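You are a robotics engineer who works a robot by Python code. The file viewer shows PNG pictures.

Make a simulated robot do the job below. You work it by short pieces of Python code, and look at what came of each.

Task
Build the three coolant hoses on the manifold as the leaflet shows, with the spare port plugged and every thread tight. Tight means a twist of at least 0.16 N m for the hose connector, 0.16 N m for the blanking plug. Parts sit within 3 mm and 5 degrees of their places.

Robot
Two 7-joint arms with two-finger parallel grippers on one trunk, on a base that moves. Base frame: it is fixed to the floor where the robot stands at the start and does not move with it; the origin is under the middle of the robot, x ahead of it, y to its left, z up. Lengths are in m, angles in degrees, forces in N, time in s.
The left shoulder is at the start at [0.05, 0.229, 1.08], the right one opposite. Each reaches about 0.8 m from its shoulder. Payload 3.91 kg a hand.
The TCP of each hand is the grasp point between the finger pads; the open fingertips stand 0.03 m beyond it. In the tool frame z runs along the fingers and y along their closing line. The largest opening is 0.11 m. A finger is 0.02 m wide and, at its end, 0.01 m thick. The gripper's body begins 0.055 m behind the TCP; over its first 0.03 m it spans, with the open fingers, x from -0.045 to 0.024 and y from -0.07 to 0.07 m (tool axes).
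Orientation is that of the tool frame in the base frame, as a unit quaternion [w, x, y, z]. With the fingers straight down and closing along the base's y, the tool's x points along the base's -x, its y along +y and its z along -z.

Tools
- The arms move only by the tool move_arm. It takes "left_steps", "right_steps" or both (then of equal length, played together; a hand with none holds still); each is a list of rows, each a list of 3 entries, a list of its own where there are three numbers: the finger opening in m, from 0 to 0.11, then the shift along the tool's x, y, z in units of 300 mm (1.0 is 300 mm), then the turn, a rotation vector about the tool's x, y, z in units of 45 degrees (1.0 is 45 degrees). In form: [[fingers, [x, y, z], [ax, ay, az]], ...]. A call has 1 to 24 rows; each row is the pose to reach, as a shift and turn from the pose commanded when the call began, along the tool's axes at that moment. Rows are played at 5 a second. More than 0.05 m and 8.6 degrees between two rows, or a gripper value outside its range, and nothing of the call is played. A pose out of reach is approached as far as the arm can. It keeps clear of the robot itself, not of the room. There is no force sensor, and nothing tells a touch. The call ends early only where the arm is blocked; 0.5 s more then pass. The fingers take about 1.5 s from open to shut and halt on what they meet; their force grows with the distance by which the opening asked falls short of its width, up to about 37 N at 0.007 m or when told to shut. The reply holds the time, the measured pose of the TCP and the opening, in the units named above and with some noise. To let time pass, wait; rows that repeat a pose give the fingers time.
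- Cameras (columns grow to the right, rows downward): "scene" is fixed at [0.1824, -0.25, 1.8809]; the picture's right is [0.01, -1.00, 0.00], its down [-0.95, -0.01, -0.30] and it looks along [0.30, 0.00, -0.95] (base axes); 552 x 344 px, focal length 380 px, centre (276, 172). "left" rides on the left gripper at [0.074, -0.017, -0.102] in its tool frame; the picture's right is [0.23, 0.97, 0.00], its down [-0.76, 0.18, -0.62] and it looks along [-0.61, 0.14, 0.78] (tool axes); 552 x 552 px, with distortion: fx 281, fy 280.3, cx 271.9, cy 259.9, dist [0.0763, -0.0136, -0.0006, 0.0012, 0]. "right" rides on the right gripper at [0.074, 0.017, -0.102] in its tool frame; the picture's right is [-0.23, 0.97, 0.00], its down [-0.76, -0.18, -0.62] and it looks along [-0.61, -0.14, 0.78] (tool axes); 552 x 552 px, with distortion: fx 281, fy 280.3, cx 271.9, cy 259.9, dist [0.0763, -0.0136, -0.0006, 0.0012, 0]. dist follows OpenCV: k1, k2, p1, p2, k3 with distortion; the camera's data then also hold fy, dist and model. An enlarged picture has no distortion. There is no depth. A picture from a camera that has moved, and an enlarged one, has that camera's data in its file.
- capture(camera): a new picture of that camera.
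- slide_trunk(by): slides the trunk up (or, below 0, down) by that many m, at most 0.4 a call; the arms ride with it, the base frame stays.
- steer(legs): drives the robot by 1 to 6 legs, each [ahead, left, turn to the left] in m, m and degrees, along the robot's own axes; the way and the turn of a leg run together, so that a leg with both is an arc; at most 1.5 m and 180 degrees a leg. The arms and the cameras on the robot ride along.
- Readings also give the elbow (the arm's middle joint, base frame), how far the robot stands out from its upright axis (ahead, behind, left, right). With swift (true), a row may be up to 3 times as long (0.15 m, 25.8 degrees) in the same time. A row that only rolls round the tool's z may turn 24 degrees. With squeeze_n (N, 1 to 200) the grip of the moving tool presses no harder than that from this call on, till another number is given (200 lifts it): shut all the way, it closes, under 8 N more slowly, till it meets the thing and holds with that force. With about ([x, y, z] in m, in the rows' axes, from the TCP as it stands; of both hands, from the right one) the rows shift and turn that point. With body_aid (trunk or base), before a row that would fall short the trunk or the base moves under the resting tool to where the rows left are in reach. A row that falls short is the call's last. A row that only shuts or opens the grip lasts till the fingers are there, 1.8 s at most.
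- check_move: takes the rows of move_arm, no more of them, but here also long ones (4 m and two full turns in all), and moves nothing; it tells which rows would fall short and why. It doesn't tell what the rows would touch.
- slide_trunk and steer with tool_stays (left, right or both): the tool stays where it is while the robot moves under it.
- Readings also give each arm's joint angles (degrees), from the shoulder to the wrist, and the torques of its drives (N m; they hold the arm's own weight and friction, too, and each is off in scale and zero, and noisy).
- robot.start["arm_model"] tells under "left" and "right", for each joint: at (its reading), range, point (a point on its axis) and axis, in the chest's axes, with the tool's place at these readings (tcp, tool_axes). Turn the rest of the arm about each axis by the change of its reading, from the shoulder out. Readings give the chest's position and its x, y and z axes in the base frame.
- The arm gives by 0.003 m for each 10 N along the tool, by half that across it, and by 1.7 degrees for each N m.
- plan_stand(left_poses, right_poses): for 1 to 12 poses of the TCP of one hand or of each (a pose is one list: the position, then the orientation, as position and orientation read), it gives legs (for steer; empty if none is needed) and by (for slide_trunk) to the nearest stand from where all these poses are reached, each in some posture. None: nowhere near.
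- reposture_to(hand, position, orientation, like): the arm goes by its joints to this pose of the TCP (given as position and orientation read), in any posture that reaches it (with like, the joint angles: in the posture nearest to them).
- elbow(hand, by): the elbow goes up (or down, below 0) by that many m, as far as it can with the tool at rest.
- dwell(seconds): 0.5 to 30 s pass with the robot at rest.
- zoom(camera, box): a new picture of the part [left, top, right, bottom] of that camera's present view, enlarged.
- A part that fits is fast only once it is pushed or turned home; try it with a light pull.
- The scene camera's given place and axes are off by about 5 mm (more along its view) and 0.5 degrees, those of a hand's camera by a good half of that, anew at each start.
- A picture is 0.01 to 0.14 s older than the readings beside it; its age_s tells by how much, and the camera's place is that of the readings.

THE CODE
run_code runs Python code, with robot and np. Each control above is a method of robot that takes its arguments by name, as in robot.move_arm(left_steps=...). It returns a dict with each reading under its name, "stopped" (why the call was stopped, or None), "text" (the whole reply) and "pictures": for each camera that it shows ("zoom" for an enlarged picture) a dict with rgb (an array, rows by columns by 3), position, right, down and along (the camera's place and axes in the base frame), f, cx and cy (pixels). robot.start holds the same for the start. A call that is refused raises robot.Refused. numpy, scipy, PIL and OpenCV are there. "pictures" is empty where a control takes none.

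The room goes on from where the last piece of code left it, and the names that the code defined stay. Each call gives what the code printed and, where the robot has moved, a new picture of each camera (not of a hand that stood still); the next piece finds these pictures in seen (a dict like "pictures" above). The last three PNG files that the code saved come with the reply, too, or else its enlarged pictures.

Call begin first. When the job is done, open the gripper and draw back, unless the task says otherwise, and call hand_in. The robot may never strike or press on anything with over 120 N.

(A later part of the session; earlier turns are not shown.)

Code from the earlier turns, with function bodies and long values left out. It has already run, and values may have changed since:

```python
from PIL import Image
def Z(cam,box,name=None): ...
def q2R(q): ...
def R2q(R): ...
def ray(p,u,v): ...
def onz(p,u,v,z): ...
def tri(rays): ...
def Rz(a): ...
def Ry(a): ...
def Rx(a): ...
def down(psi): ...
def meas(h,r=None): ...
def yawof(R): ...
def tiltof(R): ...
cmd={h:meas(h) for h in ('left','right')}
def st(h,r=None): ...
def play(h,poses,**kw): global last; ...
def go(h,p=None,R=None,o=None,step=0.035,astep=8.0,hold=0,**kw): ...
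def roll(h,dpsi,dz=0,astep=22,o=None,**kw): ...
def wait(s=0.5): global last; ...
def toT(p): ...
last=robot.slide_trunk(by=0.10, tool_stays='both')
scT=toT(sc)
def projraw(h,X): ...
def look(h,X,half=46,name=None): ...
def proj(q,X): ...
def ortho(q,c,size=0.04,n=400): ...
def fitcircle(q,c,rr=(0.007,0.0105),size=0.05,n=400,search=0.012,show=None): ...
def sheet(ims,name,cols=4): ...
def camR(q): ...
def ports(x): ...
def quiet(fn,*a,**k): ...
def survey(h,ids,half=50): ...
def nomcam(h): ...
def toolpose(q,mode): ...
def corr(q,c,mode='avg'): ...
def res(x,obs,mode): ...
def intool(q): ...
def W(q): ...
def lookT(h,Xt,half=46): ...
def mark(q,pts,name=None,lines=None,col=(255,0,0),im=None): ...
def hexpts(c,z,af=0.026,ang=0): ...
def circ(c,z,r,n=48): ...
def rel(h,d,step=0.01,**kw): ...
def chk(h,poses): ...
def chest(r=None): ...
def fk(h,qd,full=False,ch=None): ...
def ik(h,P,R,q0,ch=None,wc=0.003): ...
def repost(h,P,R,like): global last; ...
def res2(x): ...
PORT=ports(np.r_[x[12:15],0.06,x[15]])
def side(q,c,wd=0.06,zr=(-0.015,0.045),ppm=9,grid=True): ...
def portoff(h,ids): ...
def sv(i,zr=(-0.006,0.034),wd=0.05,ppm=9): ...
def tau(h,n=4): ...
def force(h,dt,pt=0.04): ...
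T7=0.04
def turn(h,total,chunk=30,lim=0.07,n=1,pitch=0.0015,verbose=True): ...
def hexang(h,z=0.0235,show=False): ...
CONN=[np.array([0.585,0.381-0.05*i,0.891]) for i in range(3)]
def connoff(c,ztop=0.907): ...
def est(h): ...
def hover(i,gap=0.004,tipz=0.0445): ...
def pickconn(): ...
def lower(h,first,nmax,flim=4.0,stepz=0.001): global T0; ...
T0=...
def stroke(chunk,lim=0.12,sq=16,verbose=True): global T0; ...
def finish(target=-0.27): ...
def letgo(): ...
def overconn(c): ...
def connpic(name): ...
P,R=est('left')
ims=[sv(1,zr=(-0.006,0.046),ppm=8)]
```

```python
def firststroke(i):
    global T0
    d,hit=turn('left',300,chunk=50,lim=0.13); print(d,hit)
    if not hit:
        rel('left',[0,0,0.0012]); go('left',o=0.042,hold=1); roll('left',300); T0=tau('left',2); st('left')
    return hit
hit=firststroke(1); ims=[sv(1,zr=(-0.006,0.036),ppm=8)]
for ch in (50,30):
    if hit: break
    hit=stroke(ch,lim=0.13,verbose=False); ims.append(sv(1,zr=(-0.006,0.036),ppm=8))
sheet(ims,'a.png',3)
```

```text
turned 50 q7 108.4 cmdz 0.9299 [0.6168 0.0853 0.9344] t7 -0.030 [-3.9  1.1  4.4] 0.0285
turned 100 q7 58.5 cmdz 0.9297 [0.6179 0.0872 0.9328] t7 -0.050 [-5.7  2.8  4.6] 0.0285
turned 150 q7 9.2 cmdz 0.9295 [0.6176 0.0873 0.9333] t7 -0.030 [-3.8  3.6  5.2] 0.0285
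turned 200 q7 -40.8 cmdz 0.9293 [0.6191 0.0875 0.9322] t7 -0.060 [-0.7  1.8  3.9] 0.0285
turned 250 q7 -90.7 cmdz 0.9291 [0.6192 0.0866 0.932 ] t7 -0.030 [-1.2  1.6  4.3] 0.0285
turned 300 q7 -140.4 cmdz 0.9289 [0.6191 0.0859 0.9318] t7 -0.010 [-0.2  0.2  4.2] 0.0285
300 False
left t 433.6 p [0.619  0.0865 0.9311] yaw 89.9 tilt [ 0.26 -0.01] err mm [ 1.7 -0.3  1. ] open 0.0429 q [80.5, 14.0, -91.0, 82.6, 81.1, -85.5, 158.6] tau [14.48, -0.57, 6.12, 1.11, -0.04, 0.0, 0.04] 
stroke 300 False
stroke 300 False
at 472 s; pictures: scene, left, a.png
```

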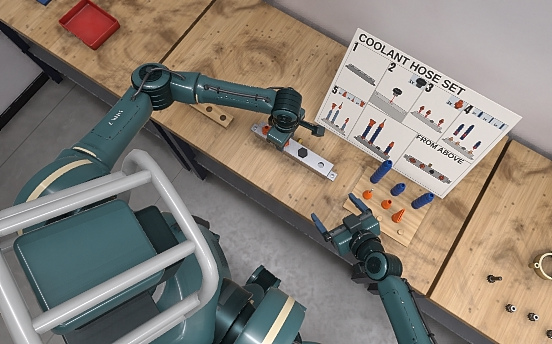

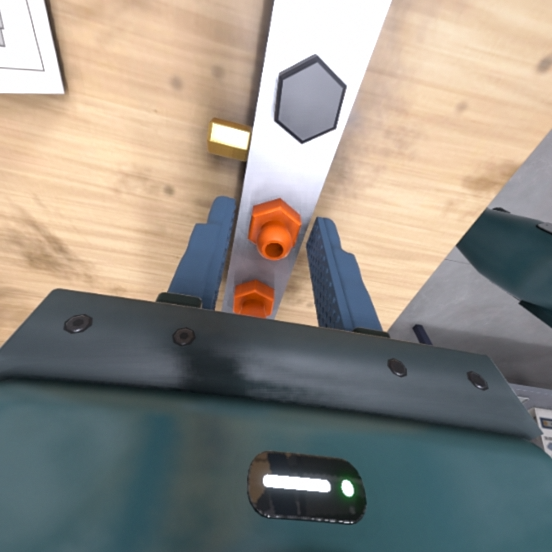

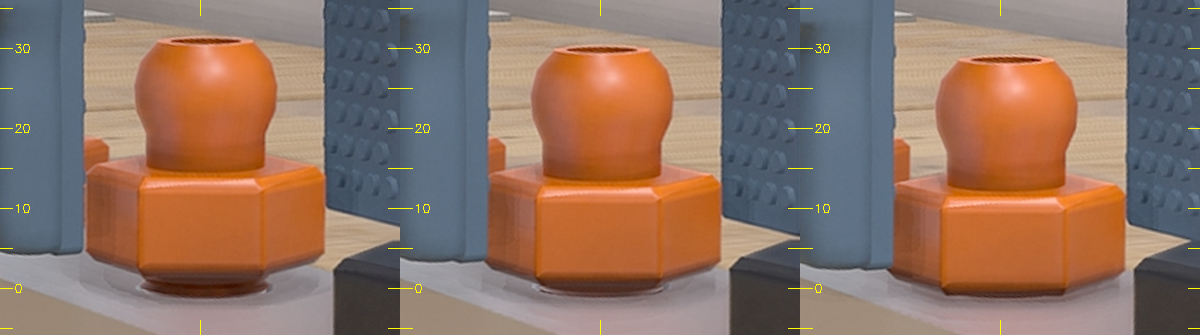

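```python
ok=finish(); print(ok)
Image.fromarray(sv(1,zr=(-0.006,0.036),ppm=10)).save('b.png')
if ok:
    letgo(); c=CONN[0]
    go('left',[c[0]-0.0005,c[1]+0.001,0.99],down(0),o=0.04); go('left',[c[0]-0.0005,c[1]+0.001,0.945],step=0.015); wait(0.6)
    off,P,im=connoff(c); assert np.abs(off).max()<0.003
    go('left',[c[0]-0.0005+off[0]*0.5,c[1]+0.001+off[1],0.9132],step=0.008); wait(0.6); st('left')
    off,P,im=connoff(c); connpic('a.png')
```

```text
[(82, -0.045), (74, -0.035), (66, -0.005), (58, -0.035), (50, -0.04), (42, -0.075), (34, -0.025), (26, -0.025), (18, -0.035), (10, -0.03), (2, -0.01), (-6, -0.01), (-14, -0.02), (-22, -0.02), (-30, -0.04), (-38, -0.035), (-46, -0.025), (-54, -0.03), (-62, -0.035), (-70, -0.08), (-78, -0.18), (-82, -0.205), (-86, -0.21), (-90, -0.24), (-94, -0.185), (-98, -0.14), (-102, -0.09), (-110, 0.02), (-118, -0.27), (-122, -0.415)]
hex in hand 2.5735791870071916 -29.663366544050515 hold -0.41250000000000003 0.025
True
free 0.006666666666666668
conn [0.586  0.3803 0.907 ] r 4.38 s 0.79 tool [0.5865 0.3799 0.9455] off mm [-0.7   0.59]
left t 534.2 p [0.5853 0.3825 0.9131] yaw 0.3 tilt [ 0.18 -0.19] err mm [ 1.2 -0.1 -0.1] open 0.0398 q [69.5, 60.4, -82.9, 101.2, 78.0, -81.2, 40.9] tau [11.08, 2.94, 6.04, 1.31, -0.04, -0.04, 0.04] 
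conn [0.5852 0.3815 0.907 ] r 4.39 s 0.82 tool [0.5858 0.3822 0.9141] off mm [-0.65 -0.66]
at 534 s; pictures: scene, left, b.png, a.png
```

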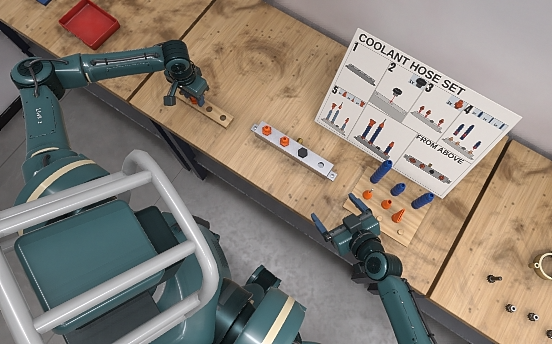

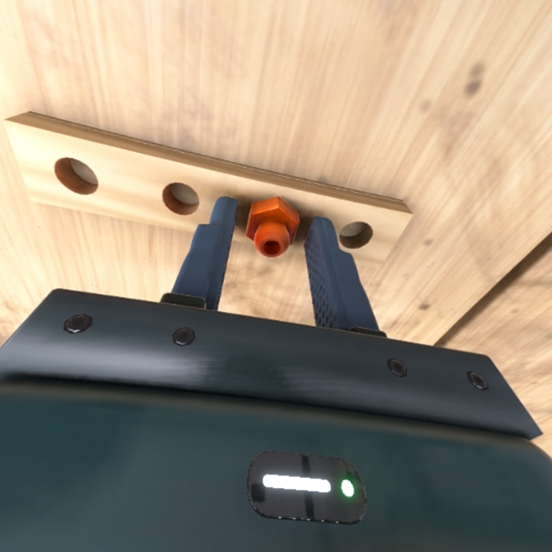

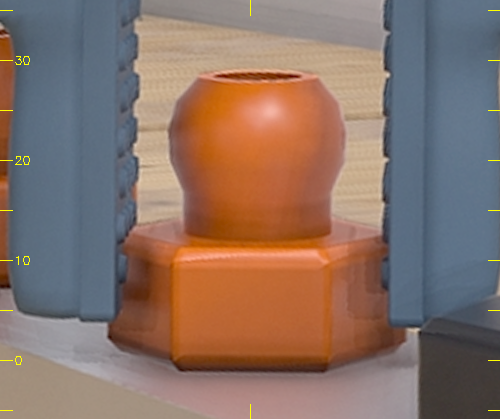

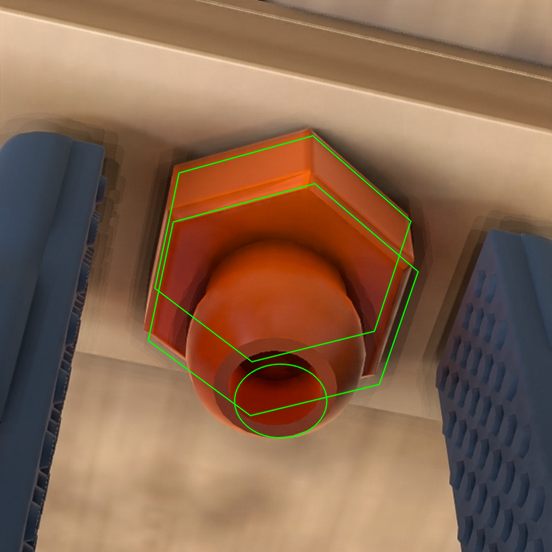

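```python
rel('left',[-0.0005,-0.0006,-0.0002]); wait(0.5); pickconn(); connpic('b.png')
go('left',[0.60,0.25,0.995],down(0)); go('left',[0.617,-0.03,0.995],down(0))
tip=hover(3)
out,P,R=None,*est('left')
Image.fromarray(sv(3,zr=(-0.006,0.046),ppm=10)).save('a.png')
```

```text
left t 537.0 p [0.5861 0.3806 0.9137] yaw 0.3 tilt [ 0.18 -0.19] err mm [ 2.5 -1.3  0.7] open 0.0286 q [69.4, 60.5, -82.9, 101.4, 78.0, -81.2, 41.0] tau [10.8, 2.33, 6.06, 1.32, -0.05, -0.04, 0.03] 
left t 547.4 p [ 0.6191 -0.0329  0.9483] yaw 89.7 tilt [0. 0.] err mm [ 2.  -0.9  4.5] open 0.0286 q [75.8, -8.3, -82.2, 60.5, 73.0, -91.4, 157.1] tau [14.43, -2.0, 5.12, 2.06, -0.05, 0.01, 0.02] 
tip [0.27 1.41 9.47]
at 547 s; pictures: scene, left, b.png, a.png
```

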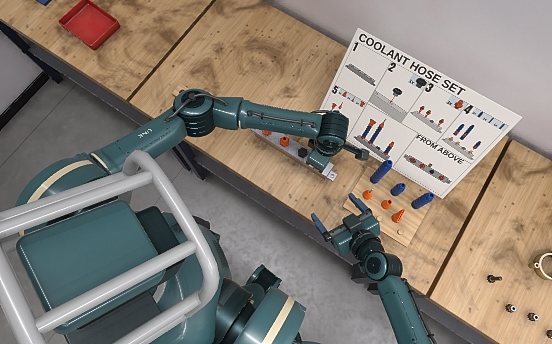

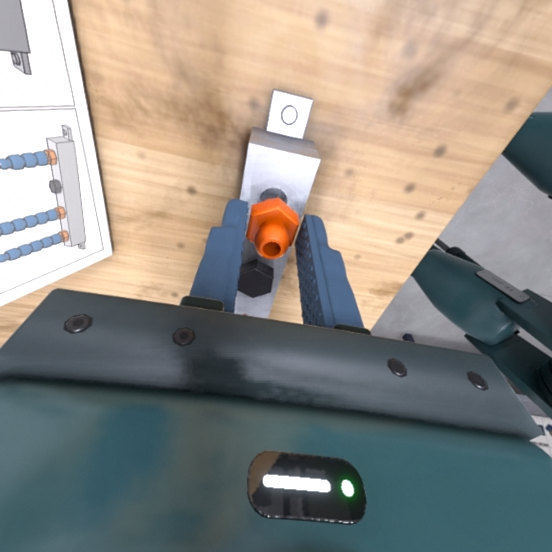

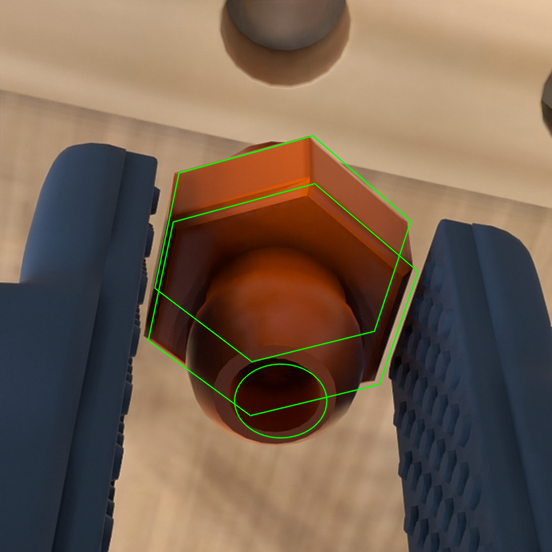

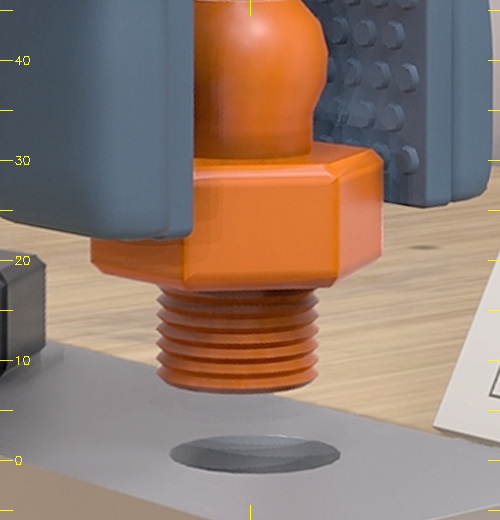

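```python
rel('left',[0.0005,-0.0016,-0.0035],step=0.002); wait(0.6); st('left'); P,R=est('left'); print((P+R[:,2]*0.0445-PORT[3])*1000)
Image.fromarray(sv(3,zr=(-0.006,0.046),ppm=10)).save('a.png')
q=look('left',PORT[3],46); qw=W(q); mark(qw,[],'b.png',[circ(PORT[3],PORT[3][2],0.00865),[PORT[3]+[0.02,0.05,0],PORT[3]+[0.02,-0.03,0],PORT[3]+[-0.02,-0.03,0],PORT[3]+[-0.02,0.05,0]]],col=(0,255,0))
```

```text
left t 548.6 p [ 0.6205 -0.0344  0.9437] yaw 89.7 tilt [0. 0.] err mm [ 2.9 -0.8  3.4] open 0.0286 q [75.5, -8.8, -82.4, 59.4, 72.7, -90.9, 156.6] tau [14.56, -1.94, 5.02, 1.94, -0.06, -0.01, 0.05] 
[ 1.8709 -1.1014  4.2544]
at 549 s; pictures: scene, left, a.png, b.png
```

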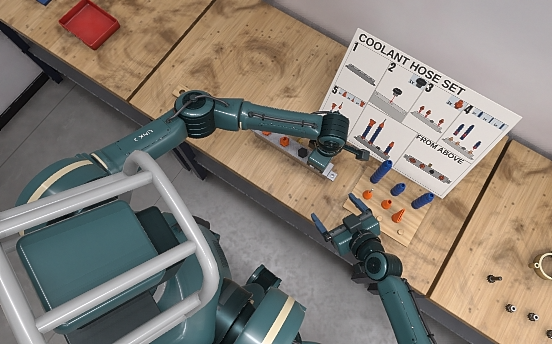

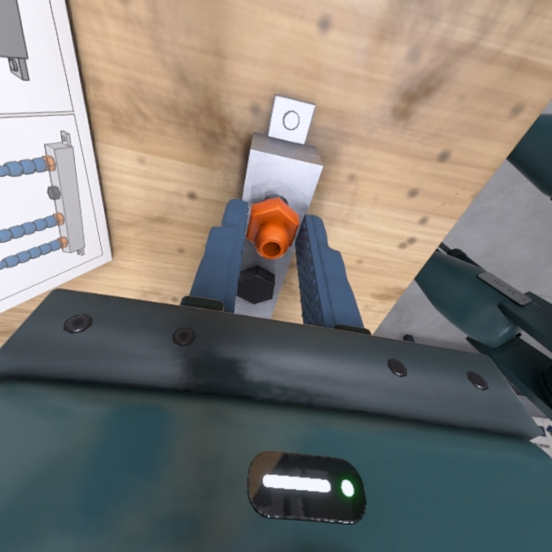

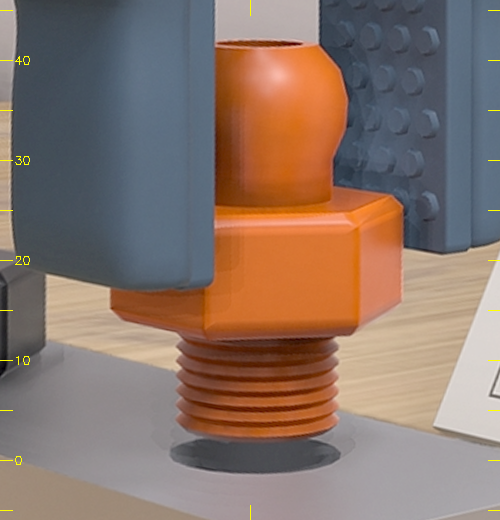

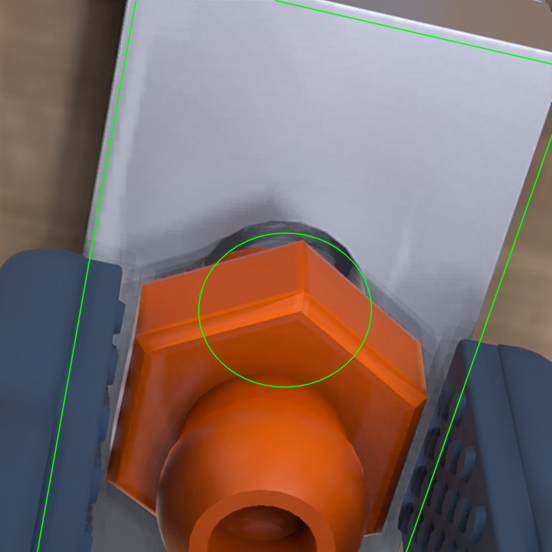

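```python
rel('left',[-0.0006,-0.0003,0])
print(lower('left',0.003,10,stepz=0.0012))
Image.fromarray(sv(3,zr=(-0.006,0.04),ppm=10)).save('a.png')
```

```text
T0 [14.34   -2.21    5.0733  1.97   -0.0433 -0.0033  0.03  ]
cmd [ 0.617  -0.0339  0.9363] [ 0.6186 -0.0352  0.9393] [-0.  -0.2 -0.2]
cmd [ 0.617  -0.0339  0.9351] [ 0.6189 -0.0327  0.9366] [ 0.1 -0.1 -0. ]
cmd [ 0.617  -0.0339  0.9339] [ 0.6193 -0.0346  0.9368] [ 0.1 -0.1  0.1]
cmd [ 0.617  -0.0339  0.9327] [ 0.619  -0.0346  0.9354] [-0.3 -0.5  0.4]
cmd [ 0.617  -0.0339  0.9315] [ 0.6192 -0.0357  0.9351] [-0.7 -1.   0.1]
cmd [ 0.617  -0.0339  0.9303] [ 0.6192 -0.0357  0.9351] [ 0.9 -2.4  1.9]
cmd [ 0.617  -0.0339  0.9291] [ 0.6192 -0.0357  0.9351] [ 0.9 -2.   4.1]
True
at 561 s; pictures: scene, left, a.png
```

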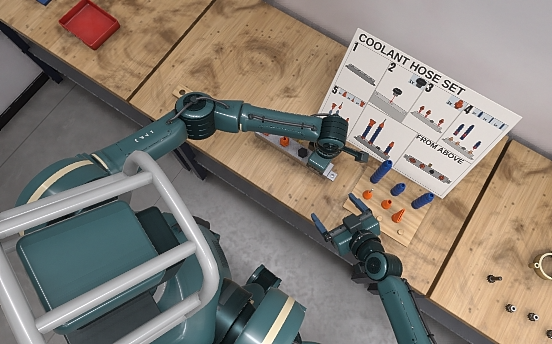

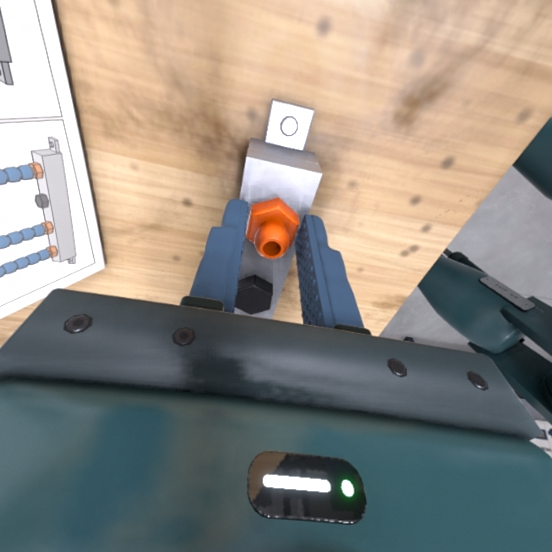

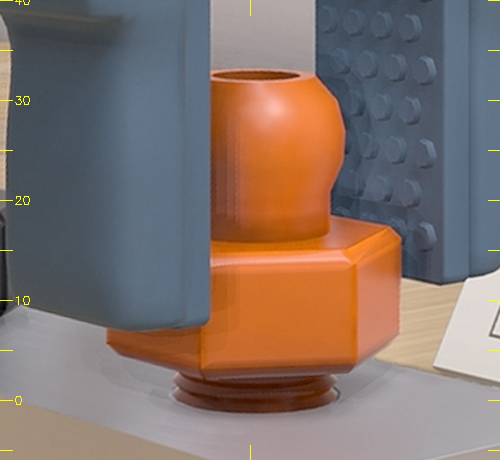

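```python
hit=firststroke(3); ims=[sv(3,zr=(-0.006,0.036),ppm=8)]
for ch in (50,30):
    if hit: break
    hit=stroke(ch,lim=0.13,verbose=False); ims.append(sv(3,zr=(-0.006,0.036),ppm=8))
sheet(ims,'a.png',3)
```

```text
turned 50 q7 107.2 cmdz 0.9289 [ 0.6174 -0.0353  0.9332] t7 -0.030 [-2.3 -0.1  6.6] 0.0286
turned 100 q7 57.8 cmdz 0.9287 [ 0.6173 -0.0341  0.9332] t7 -0.030 [-3.5  1.5  6.3] 0.0286
turned 150 q7 8.2 cmdz 0.9285 [ 0.6184 -0.0324  0.9343] t7 -0.030 [-2.2  4.5  7.5] 0.0286
turned 200 q7 -41.5 cmdz 0.9283 [ 0.62   -0.0322  0.9333] t7 -0.010 [-0.8  4.2  7.7] 0.0286
turned 250 q7 -91.6 cmdz 0.9281 [ 0.62   -0.0338  0.9337] t7 -0.060 [2.6 1.4 3.9] 0.0286
turned 300 q7 -141.8 cmdz 0.9279 [ 0.6195 -0.0343  0.933 ] t7 -0.020 [ 1.3 -0.4  4.1] 0.0286
300 False
left t 577.4 p [ 0.6175 -0.0354  0.9318] yaw 89.8 tilt [-0.16 -0.05] err mm [ 0.5 -1.5  2.7] open 0.0417 q [73.5, -9.1, -82.6, 58.8, 70.9, -89.9, 156.3] tau [14.36, -2.15, 5.03, 2.0, -0.03, -0.01, 0.05] 
stroke 300 False
stroke 300 False
at 616 s; pictures: scene, left, a.png
```

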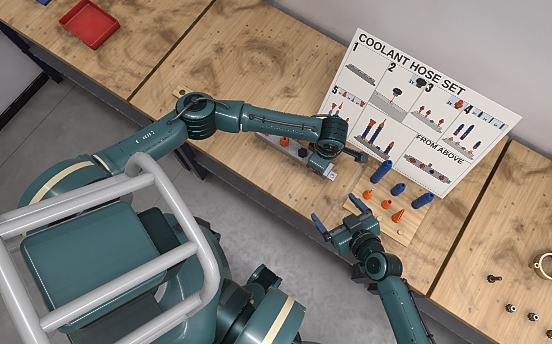

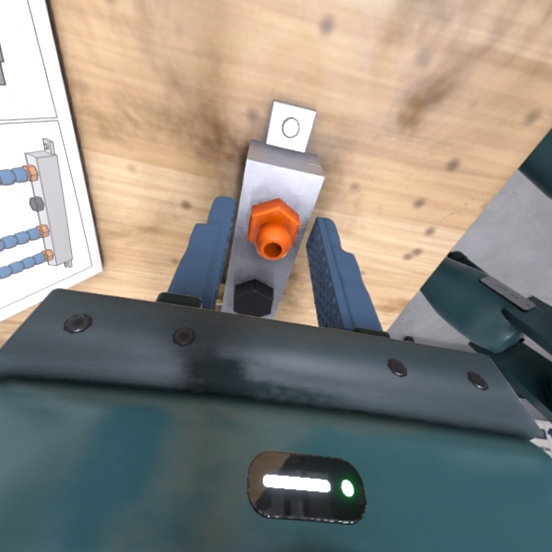

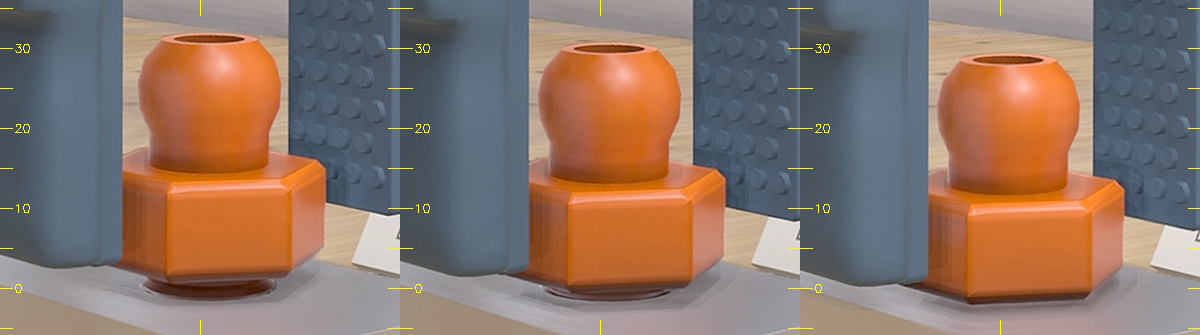

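```python
roll('left',-30)
go('left',o=0.0,hold=1,squeeze_n=24); wait(0.5); st('left'); log=[]
for k in range(60):
    if last['left_joint angles'][6]<-160: print('out of travel'); break
    y=yawof(cmd['left'][1]); s=10 if y>-75 else (5 if log[-1][1]>-0.1 else 2.5)
    roll('left',-s,dz=-0.0015*s/360); t=tau('left',2)[6]-T7; log.append((round(float(yawof(cmd['left'][1])),1),round(float(t),3)))
    if t<-0.27: break
print(log); print('hold',tau('left',4)[6]-T7,last['left_opening'])
Image.fromarray(sv(3,zr=(-0.006,0.036),ppm=10)).save('a.png')
```

```text
left t 618.4 p [ 0.6183 -0.0345  0.9309] yaw 59.9 tilt [0.16 0.17] err mm [ 1.2 -0.6  4.3] open 0.0251 q [76.9, -8.6, -86.3, 59.5, 75.9, -88.4, 127.5] tau [14.67, -2.32, 5.6, 1.49, -0.25, 0.66, 0.06] 
[(50.0, -0.015), (40.0, -0.025), (30.0, 0.01), (20.0, -0.015), (10.0, -0.05), (0.0, -0.02), (-10.0, -0.035), (-20.0, -0.035), (-30.0, 0.025), (-40.0, -0.02), (-50.0, 0.01), (-60.0, -0.02), (-70.0, -0.03), (-80.0, -0.04), (-85.0, -0.025), (-90.0, -0.04), (-95.0, -0.065), (-100.0, -0.13), (-102.5, -0.135), (-105.0, -0.165), (-107.5, -0.195), (-110.0, -0.225), (-112.5, -0.275)]
hold -0.2525 0.0251
at 656 s; pictures: scene, left, a.png
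```

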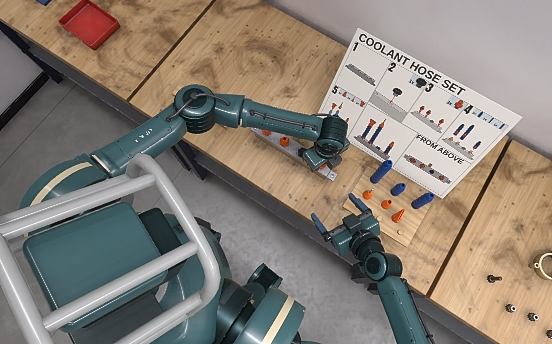

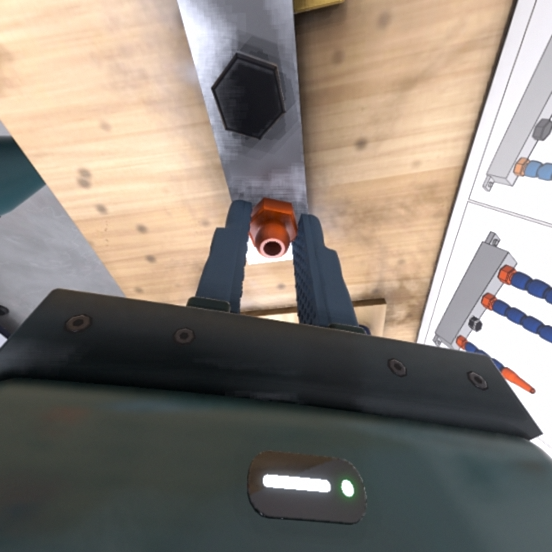

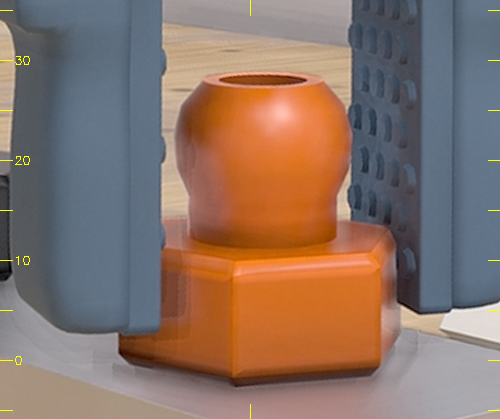

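```python
roll('left',-3); print('hold',tau('left',5)[6]-T7,last['left_opening'])
go('left',o=0.042,hold=1); print('free',tau('left',3)[6]-T7); rel('left',[0,0,0.07],step=0.02); roll('left',-yawof(cmd['left'][1]))
go('left',[0.58,0.28,1.08],down(0)); wait(0.6); st('left')
q=W(look('right',(PORT[1]+PORT[2])/2+[0,0,0.01],80)); Image.fromarray(q['rgb'][::-1,::-1].copy()).save('a.png')
```

```text
hold -0.29 0.0251
free 0.003333333333333334
left t 667.7 p [0.5806 0.2789 1.0836] yaw -0.1 tilt [0.22 0.06] err mm [ 0.6 -1.1  3.6] open 0.042 q [91.8, 48.1, -78.6, 106.3, 94.7, -101.8, 58.5] tau [12.09, -1.09, 5.98, -0.3, -0.05, -0.05, 0.06]
at 668 s; pictures: scene, left, a.png
```

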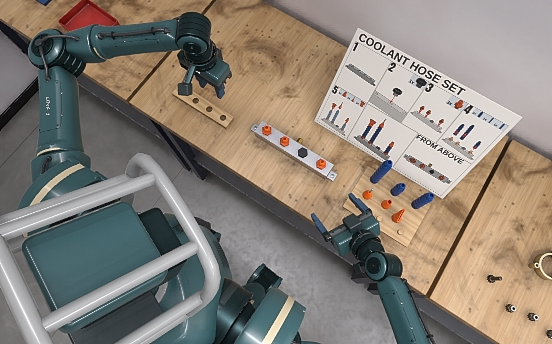

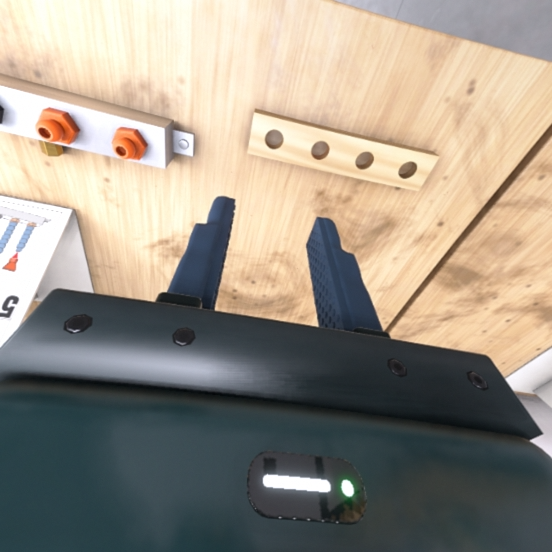

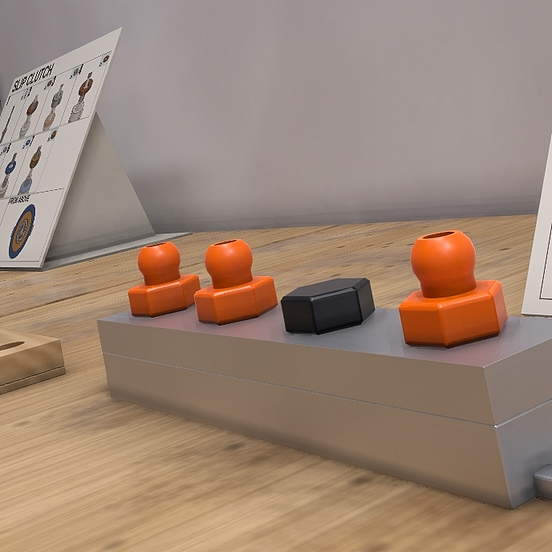

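```python
for n,uv,z in [('long',(374,179),0.875),('short',(394.5,191.5),0.875),('med',(416,205),0.875),('needle',(367,195),0.88),('round',(385,204),0.88),('flat',(396,218),0.88)]: print(n,onz(scT,*uv,z)-[0.013,0.003,0])
go('right',[0.515,-0.14,1.05]); go('right',[0.52,-0.16,1.06],Rz(31)@Ry(-35)@down(0)); go('right',[0.55,-0.22,1.04],Ry(-25)@down(0),o=0.11); wait(0.6); st('right')
qA=W(look('right',[0.66,-0.235,0.93],110,'a.png'))
qL=look('right',[0.81,-0.08,0.935],60,'b.png')
```

```text
long [ 0.6718 -0.1729  0.875 ]
short [ 0.6719 -0.2369  0.875 ]
med [ 0.6711 -0.303   0.875 ]
needle [ 0.6199 -0.1792  0.88  ]
round [ 0.6252 -0.2317  0.88  ]
flat [ 0.6081 -0.2744  0.88  ]
right t 672.1 p [ 0.5508 -0.2198  1.0418] yaw -0.1 tilt [24.27 -0.06] err mm [0.8 0.2 1.8] open 0.1101 q [74.2, 76.2, -69.9, 132.2, 69.8, -81.7, 56.1] tau [7.99, 2.4, 7.13, 0.38, -0.22, 0.24, 0.04]
at 672 s; pictures: scene, right, a.png, b.png
```

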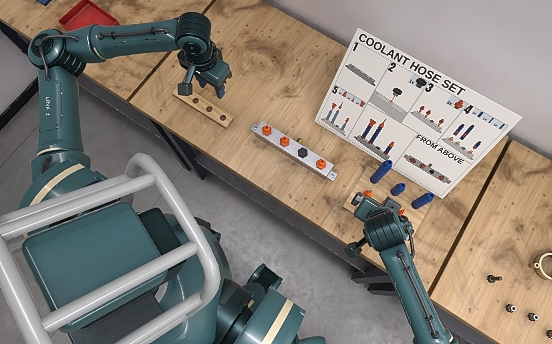

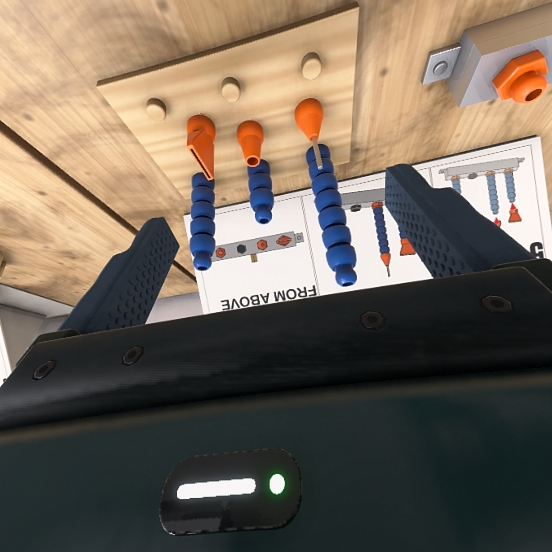

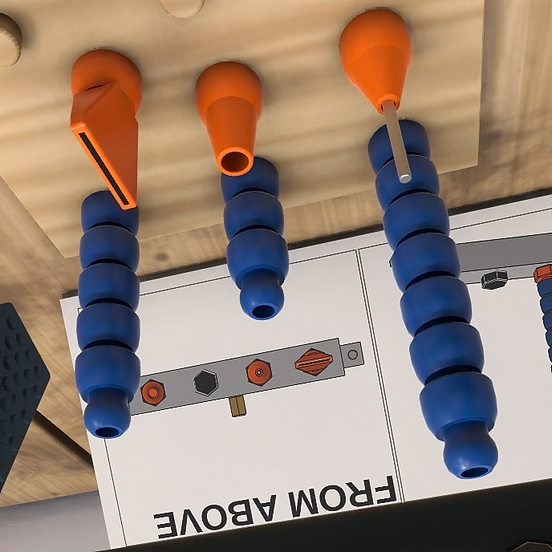

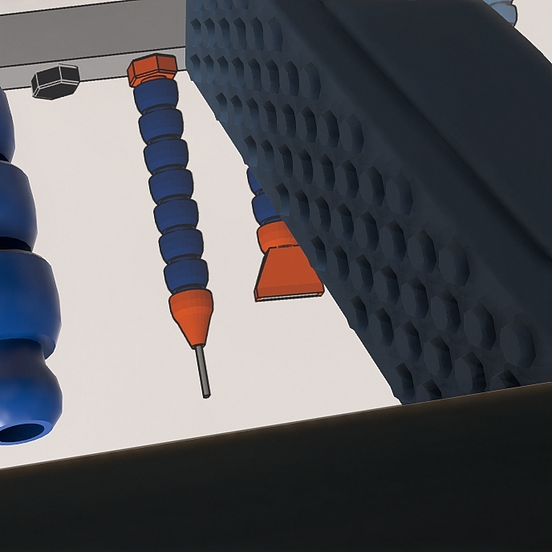

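```python
go('right',[0.56,-0.22,1.09],Ry(-12)@down(0)); go('right',[0.66,-0.235,1.09],down(0)); wait(0.6); st('right')
qB=W(look('right',[0.655,-0.235,0.945],115,'a.png'))
go('right',[0.58,-0.22,1.08],Rz(10)@Ry(-25)@down(0)); go('right',[0.555,-0.24,1.0],Rz(10)@Ry(-45)@down(0)); wait(0.6); st('right')
qC=W(look('right',[0.655,-0.235,0.945],120,'b.png'))
```

```text
right t 674.6 p [ 0.6605 -0.2336  1.0903] yaw -0.1 tilt [-0.14  0.08] err mm [0.5 1.4 0.3] open 0.1101 q [88.0, 49.4, -72.3, 84.0, 87.1, -106.2, 34.5] tau [13.12, 1.39, 7.62, 0.81, 0.17, 0.07, 0.07] 
right t 677.5 p [ 0.5541 -0.241   1.0015] yaw 9.9 tilt [39.77  7.1 ] err mm [-0.9 -1.   1.5] open 0.1101 q [60.9, 90.7, -76.8, 136.9, 42.5, -46.7, 55.2] tau [6.21, 4.29, 7.0, 1.08, -0.17, 0.35, 0.02]
at 677 s; pictures: scene, right, a.png, b.png
```

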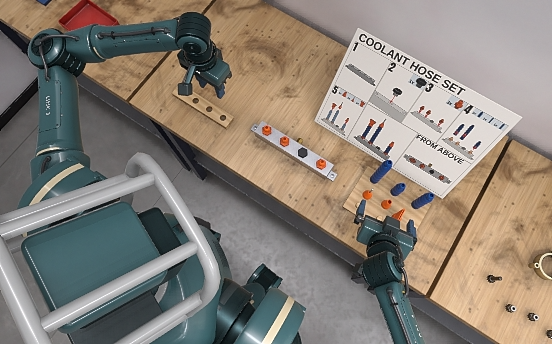

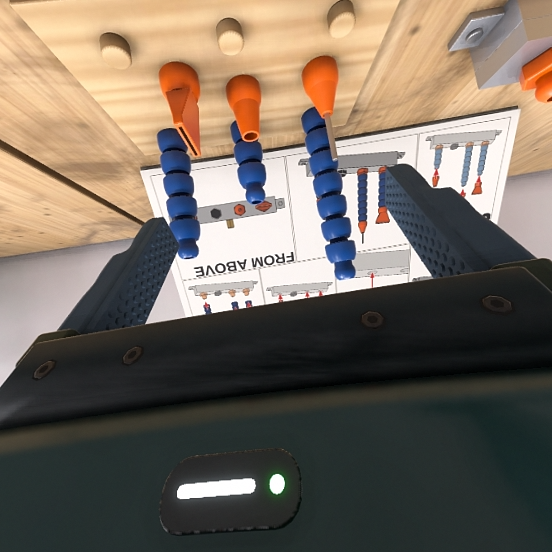

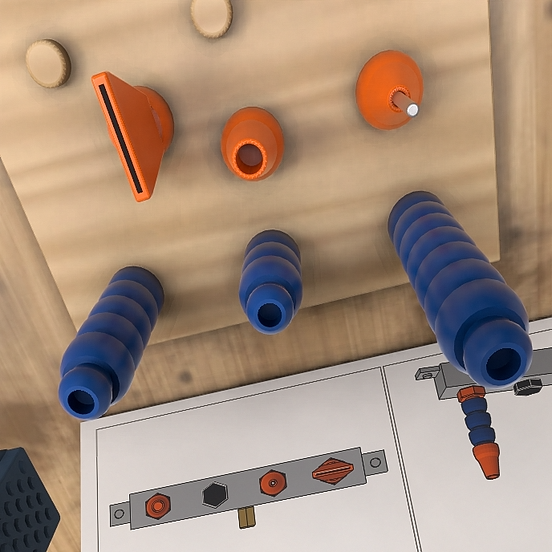

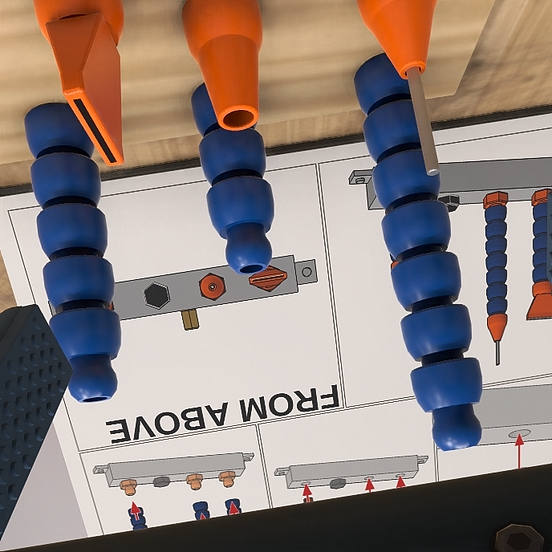

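```python
pts={'long':((475,472),(503,363),None),'short':((263,312),(269,316),(251.5,268.5)),'med':((107,432),(81,402),(94,399.5)),
'needle':((405,179),(412.5,110),(433.5,172)),'round':((235,161.5),(249,158),(239,118.5)),'flat_a':((79,132),(101,84),(76,100)),'flat_b':((126,204),(141,193),(111,162))}
TOP={}
for n,uv in pts.items():
    X,e=tri([ray(q,*p) for q,p in zip((qA,qB,qC),uv) if p]); TOP[n]=X; print(n,X,(np.array(e)*1000).round(2))
qC2=W(look('right',[0.63,-0.235,0.91],140))
ims=[side(qC2,[TOP[n][0],TOP[n][1],0.87],0.05,(-0.01,0.16),4) for n in ('long','short','med','needle','round')]
TOP['flat']=(TOP['flat_a']+TOP['flat_b'])/2
ims.append(side(qC2,[TOP['flat'][0],TOP['flat'][1],0.87],0.05,(-0.01,0.16),4))
sheet(ims,'a.png',6)
```

```text
long [ 0.6746 -0.1788  1.0208] [0.83 0.83]
short [ 0.6761 -0.2437  0.9395] [1.14 0.9  0.28]
med [ 0.6756 -0.309   0.9794] [1.05 1.48 0.44]
needle [ 0.6249 -0.1837  0.936 ] [0.91 0.65 0.38]
round [ 0.6296 -0.2398  0.9057] [0.82 0.82 0.1 ]
flat_a [ 0.5956 -0.2824  0.9135] [1.1  1.37 0.36]
flat_b [ 0.63   -0.2815  0.9132] [0.89 1.57 0.68]
at 677 s; pictures: a.png
```

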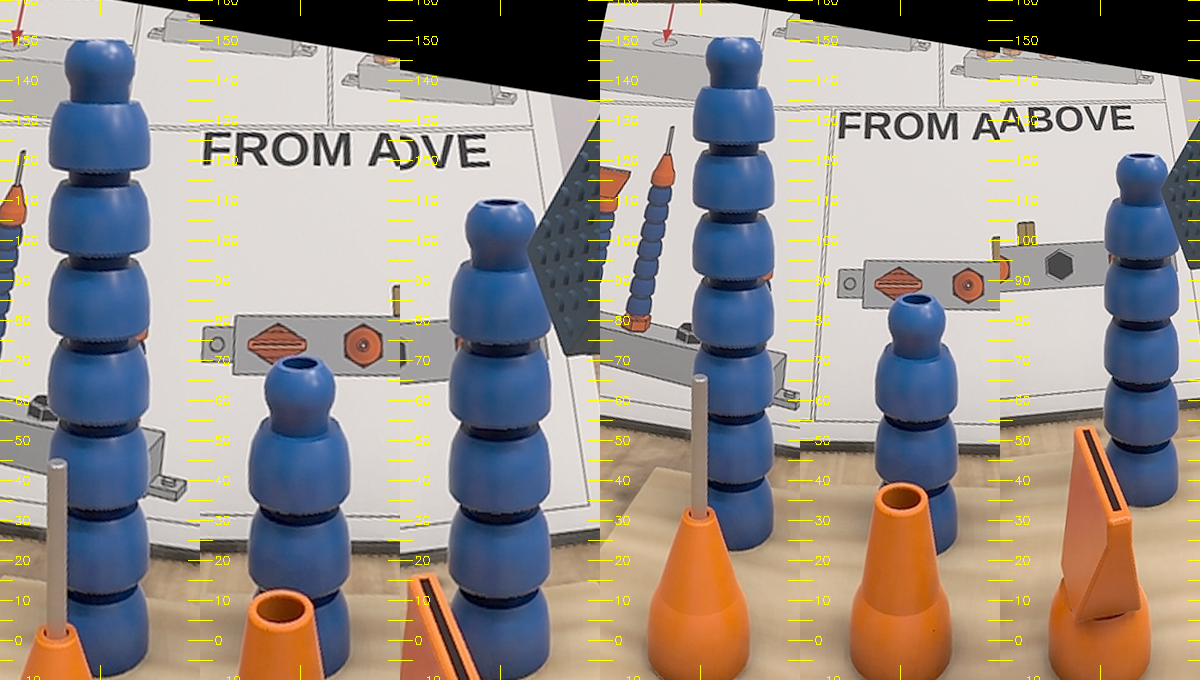

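```python
RobsL=Rz(-57)@Ry(-55)@down(0); PobsL=np.array([0.525,0.275,0.96])
chk('left',[([0.55,0.28,1.07],Rz(-28)@Ry(-27)@down(0)),([0.525,0.275,1.04],RobsL),(PobsL,RobsL)])
go('right',[0.58,-0.26,1.07],Rz(5)@Ry(-22)@down(0)); go('right',[TOP['med'][0],TOP['med'][1],1.07],down(0),o=0.045); go('right',[TOP['med'][0],TOP['med'][1]-0.001,1.02],step=0.015); wait(0.6); st('right')
def topoff(h,c,rr=(0.0038,0.005),zref=None):
    q=look(h,c,46); qw=W(q); C,r,s,im=fitcircle(qw,np.array(c),rr=rr,size=0.035,search=0.005)
    P,R=toolpose(q,'avg'); ax=P+R[:,2]*((c[2] if zref is None else zref)-P[2])/R[2,2]; print('top',C,'r %.2f s %.2f'%(r*1000,s),'tool',P,'off mm',((C-ax)[:2]*1000).round(2)); return (C-ax)[:2],P,im,q,C
off,P,im,q,C=topoff('right',TOP['med']); Image.fromarray(im).save('a.png')
```

```text
every row is in reach
right t 681.6 p [ 0.6767 -0.3109  1.0215] yaw -0.1 tilt [-0.03  0.11] err mm [ 1.1 -0.9  1.5] open 0.0445 q [80.7, 53.9, -72.3, 75.4, 82.2, -98.3, 20.5] tau [13.35, 2.13, 7.57, 1.11, 0.19, 0.04, 0.04] 
top [ 0.6761 -0.308   0.9794] r 4.49 s 0.96 tool [ 0.6764 -0.3103  1.0218] off mm [-0.24  2.16]
at 682 s; pictures: scene, right, a.png
```

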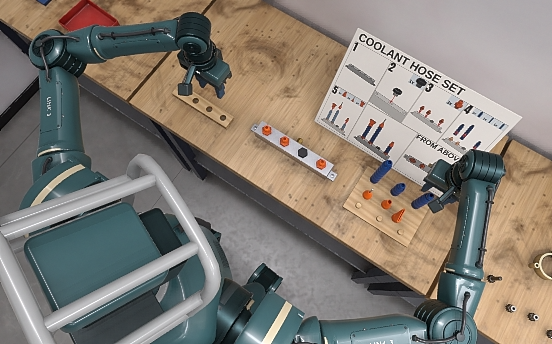

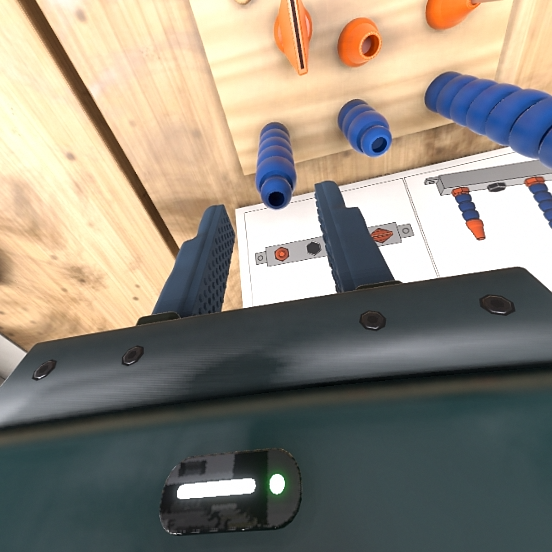

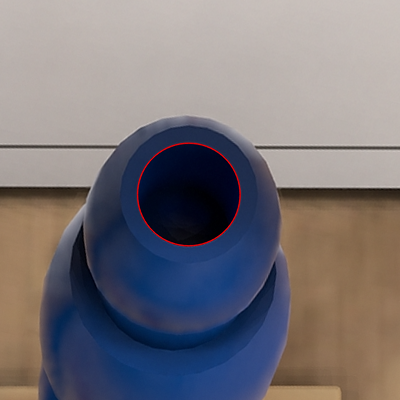

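```python
go('left',[0.55,0.28,1.07],Rz(-28)@Ry(-27)@down(0),o=0.10); go('left',[0.525,0.275,1.04],RobsL); go('left',PobsL,step=0.02); st('left')
rel('right',[off[0],off[1],-0.02],step=0.01); wait(0.5)
off,P,im,q,C=topoff('right',TOP['med'])
rel('right',[off[0],off[1],0.936-P[2]],step=0.012); wait(0.6); st('right')
def hosepic(h,ztop,n,name,half=80,zc=None,dx=0,dy=0):
    """overlay in the tool frame; ztop = tool z of the hose's top"""
    q=lookT(h,[0,0,ztop+0.07 if zc is None else zc],half); qt=intool(q)
    L=[circ([dx,dy],ztop,0.0044)]+[circ([dx,dy],ztop+0.0325+0.0203*k-0.002,0.0125)[list(range(36,49))+list(range(1,13))] for k in range(n)]
    mark(qt,[],name,L,col=(0,255,0)); return qt
P,R=est('right'); print(P); qt=hosepic('right',P[2]-0.9794,5,'a.png',half=75,zc=0.02)
```

```text
left t 686.1 p [0.5274 0.2742 0.9617] yaw -56.8 tilt [ 25.61 -39.44] err mm [ 2.4 -0.8  1.7] open 0.0998 q [56.3, 82.2, -83.8, 127.9, 91.7, -18.1, -26.3] tau [6.26, 4.31, 5.18, 2.3, 0.0, 0.61, 0.07] 
top [ 0.6764 -0.3086  0.9794] r 4.50 s 0.95 tool [ 0.6763 -0.3086  1.001 ] off mm [ 0.04 -0.04]
right t 689.8 p [ 0.6755 -0.3074  0.9344] yaw -0.1 tilt [-0.03  0.11] err mm [ 0.1  0.5 -0.6] open 0.0445 q [70.7, 52.6, -73.7, 73.7, 78.8, -87.4, 20.1] tau [12.99, 3.67, 7.47, 1.15, 0.21, 0.03, 0.05] 
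[ 0.6759 -0.3069  0.9353]
at 690 s; pictures: scene, right, left, a.png
```

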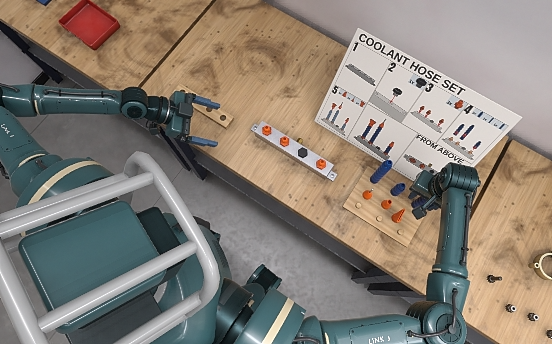

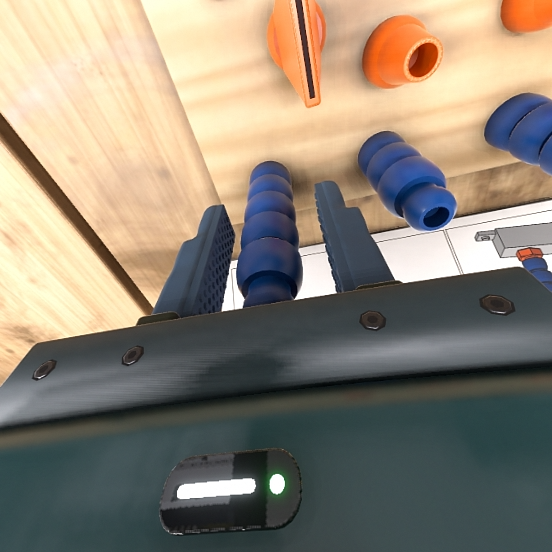

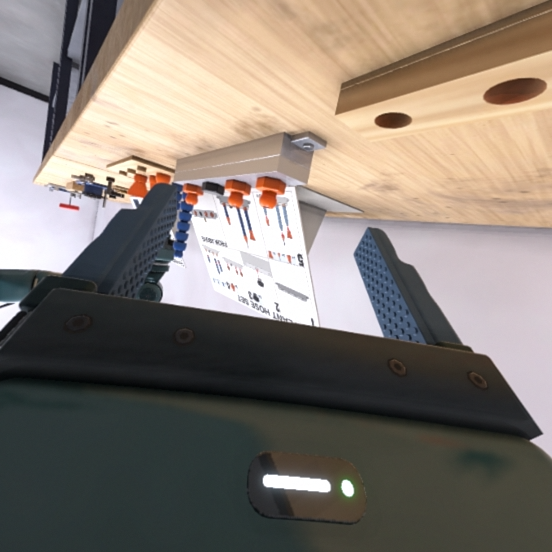

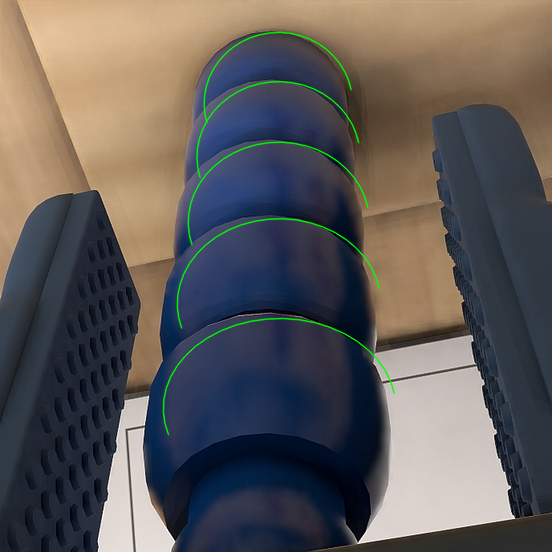

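```python
rel('right',[0.0002,-0.0013,0]); wait(0.5); hosepic('right',-0.0441,5,'a.png',half=75,zc=0.02)
T0=tau('right',2)
go('right',o=0.0,hold=1,squeeze_n=200); t=tau('right',2); st('right'); print(force('right',t-T0))
for k in range(3):
    rel('right',[0,0,0.004],step=0.002); t=tau('right',1); print(meas('right')[0],force('right',t-T0).round(1))
rel('right',[0,0,0.02],step=0.005); wait(0.5); st('right'); hosepic('right',-0.0441,5,'b.png',half=75,zc=0.02)
```

```text
right t 693.9 p [ 0.6761 -0.308   0.9352] yaw -0.1 tilt [-0.03  0.11] err mm [0.5 1.2 0.2] open 0.0235 q [70.7, 52.8, -73.7, 73.7, 78.8, -87.4, 19.9] tau [12.85, 3.31, 7.38, 1.15, 0.15, 0.02, 0.04] 
[-0.0037  0.1832  0.0317]
[ 0.6763 -0.3099  0.9402] [ 0.   0.1 -0.6]
[ 0.6759 -0.3098  0.9424] [-0.1 -0.  -0.4]
[ 0.6753 -0.3094  0.9472] [-0.  -0.  -0.3]
right t 699.2 p [ 0.6759 -0.3113  0.9661] yaw -0.1 tilt [-0.03  0.11] err mm [ 0.3 -2.1 -0.9] open 0.0235 q [73.4, 53.4, -72.3, 74.8, 79.6, -91.4, 20.1] tau [12.91, 2.46, 7.51, 1.28, 0.2, 0.07, 0.05]
at 699 s; pictures: scene, right, a.png, b.png
```

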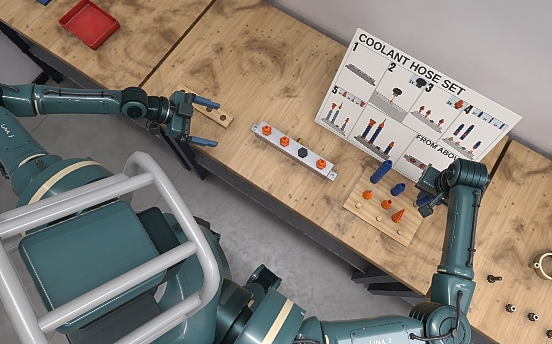

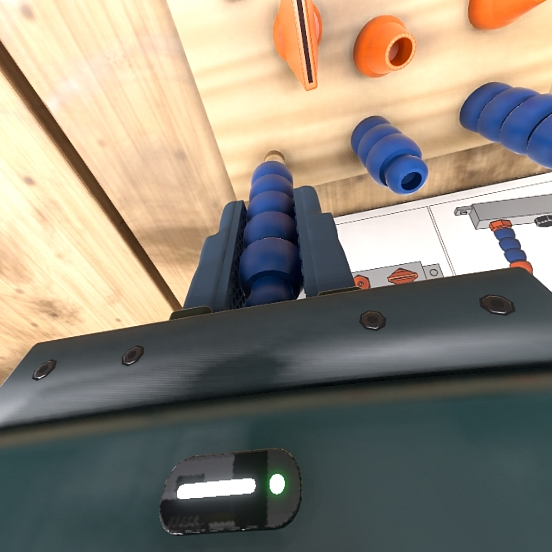

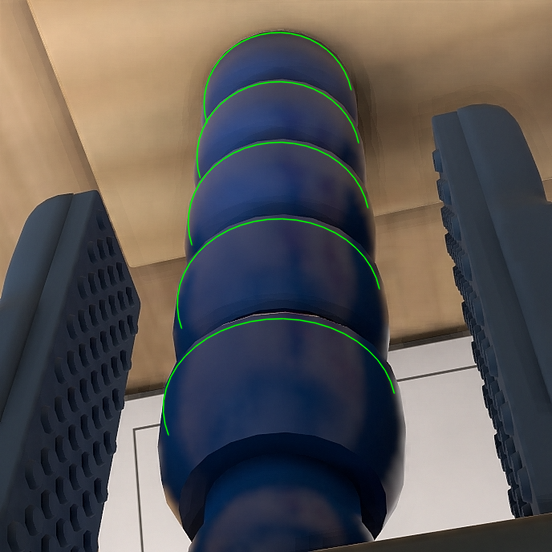

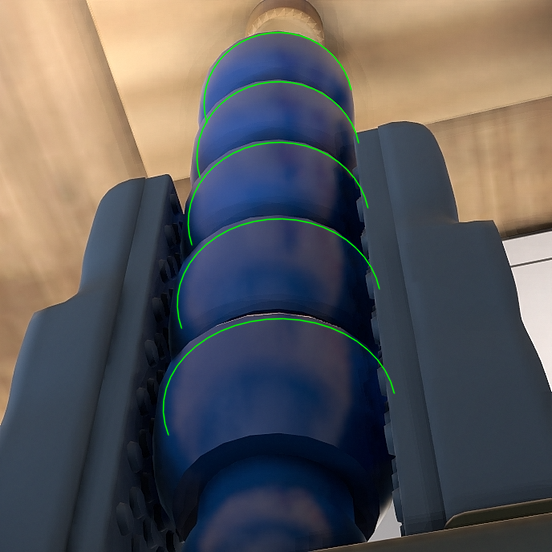

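```python
BALLTOP=PORT[0][2]+0.027; HB=0.0697
go('right',[0.675,-0.309,1.04],step=0.02); go('right',[0.56,-0.29,1.04]); go('right',[0.56,-0.05,1.04]); go('right',[PORT[0][0],PORT[0][1]-0.001,1.04]); 
go('right',[PORT[0][0],PORT[0][1]-0.001,BALLTOP+HB+0.008],step=0.012); wait(0.6); st('right')
P,R=est('right'); print('bottom',(P+R[:,2]*HB-PORT[0])*1000)
def svL(c,zr=(-0.006,0.06),wd=0.05,ppm=8,half=55):
    c=np.array(c,float); q=look('left',c+[0,0,(zr[0]+zr[1])/2],half); return side(W(q),c,wd,zr,ppm)
def svR(c,zr=(-0.006,0.06),wd=0.05,ppm=8,half=55):
    c=np.array(c,float); q=look('right',c+[0,0,(zr[0]+zr[1])/2],half); return side(W(q),c,wd,zr,ppm)
sheet([svL(PORT[0],ppm=9),svR(PORT[0],ppm=9)],'a.png',2)
q=look('right',PORT[0]+[0,0,0.025],46,'b.png')
```

```text
right t 707.2 p [0.6181 0.1444 0.9983] yaw -0.1 tilt [-0.03  0.11] err mm [-0.4 -1.2 -0.7] open 0.0235 q [80.5, -1.3, -79.8, 70.1, 77.5, -96.2, 70.2] tau [14.53, -0.35, 7.36, 1.55, 0.2, 0.04, 0.05] 
bottom [-0.602  -1.2445 34.9927]
at 707 s; pictures: scene, right, a.png, b.png
```

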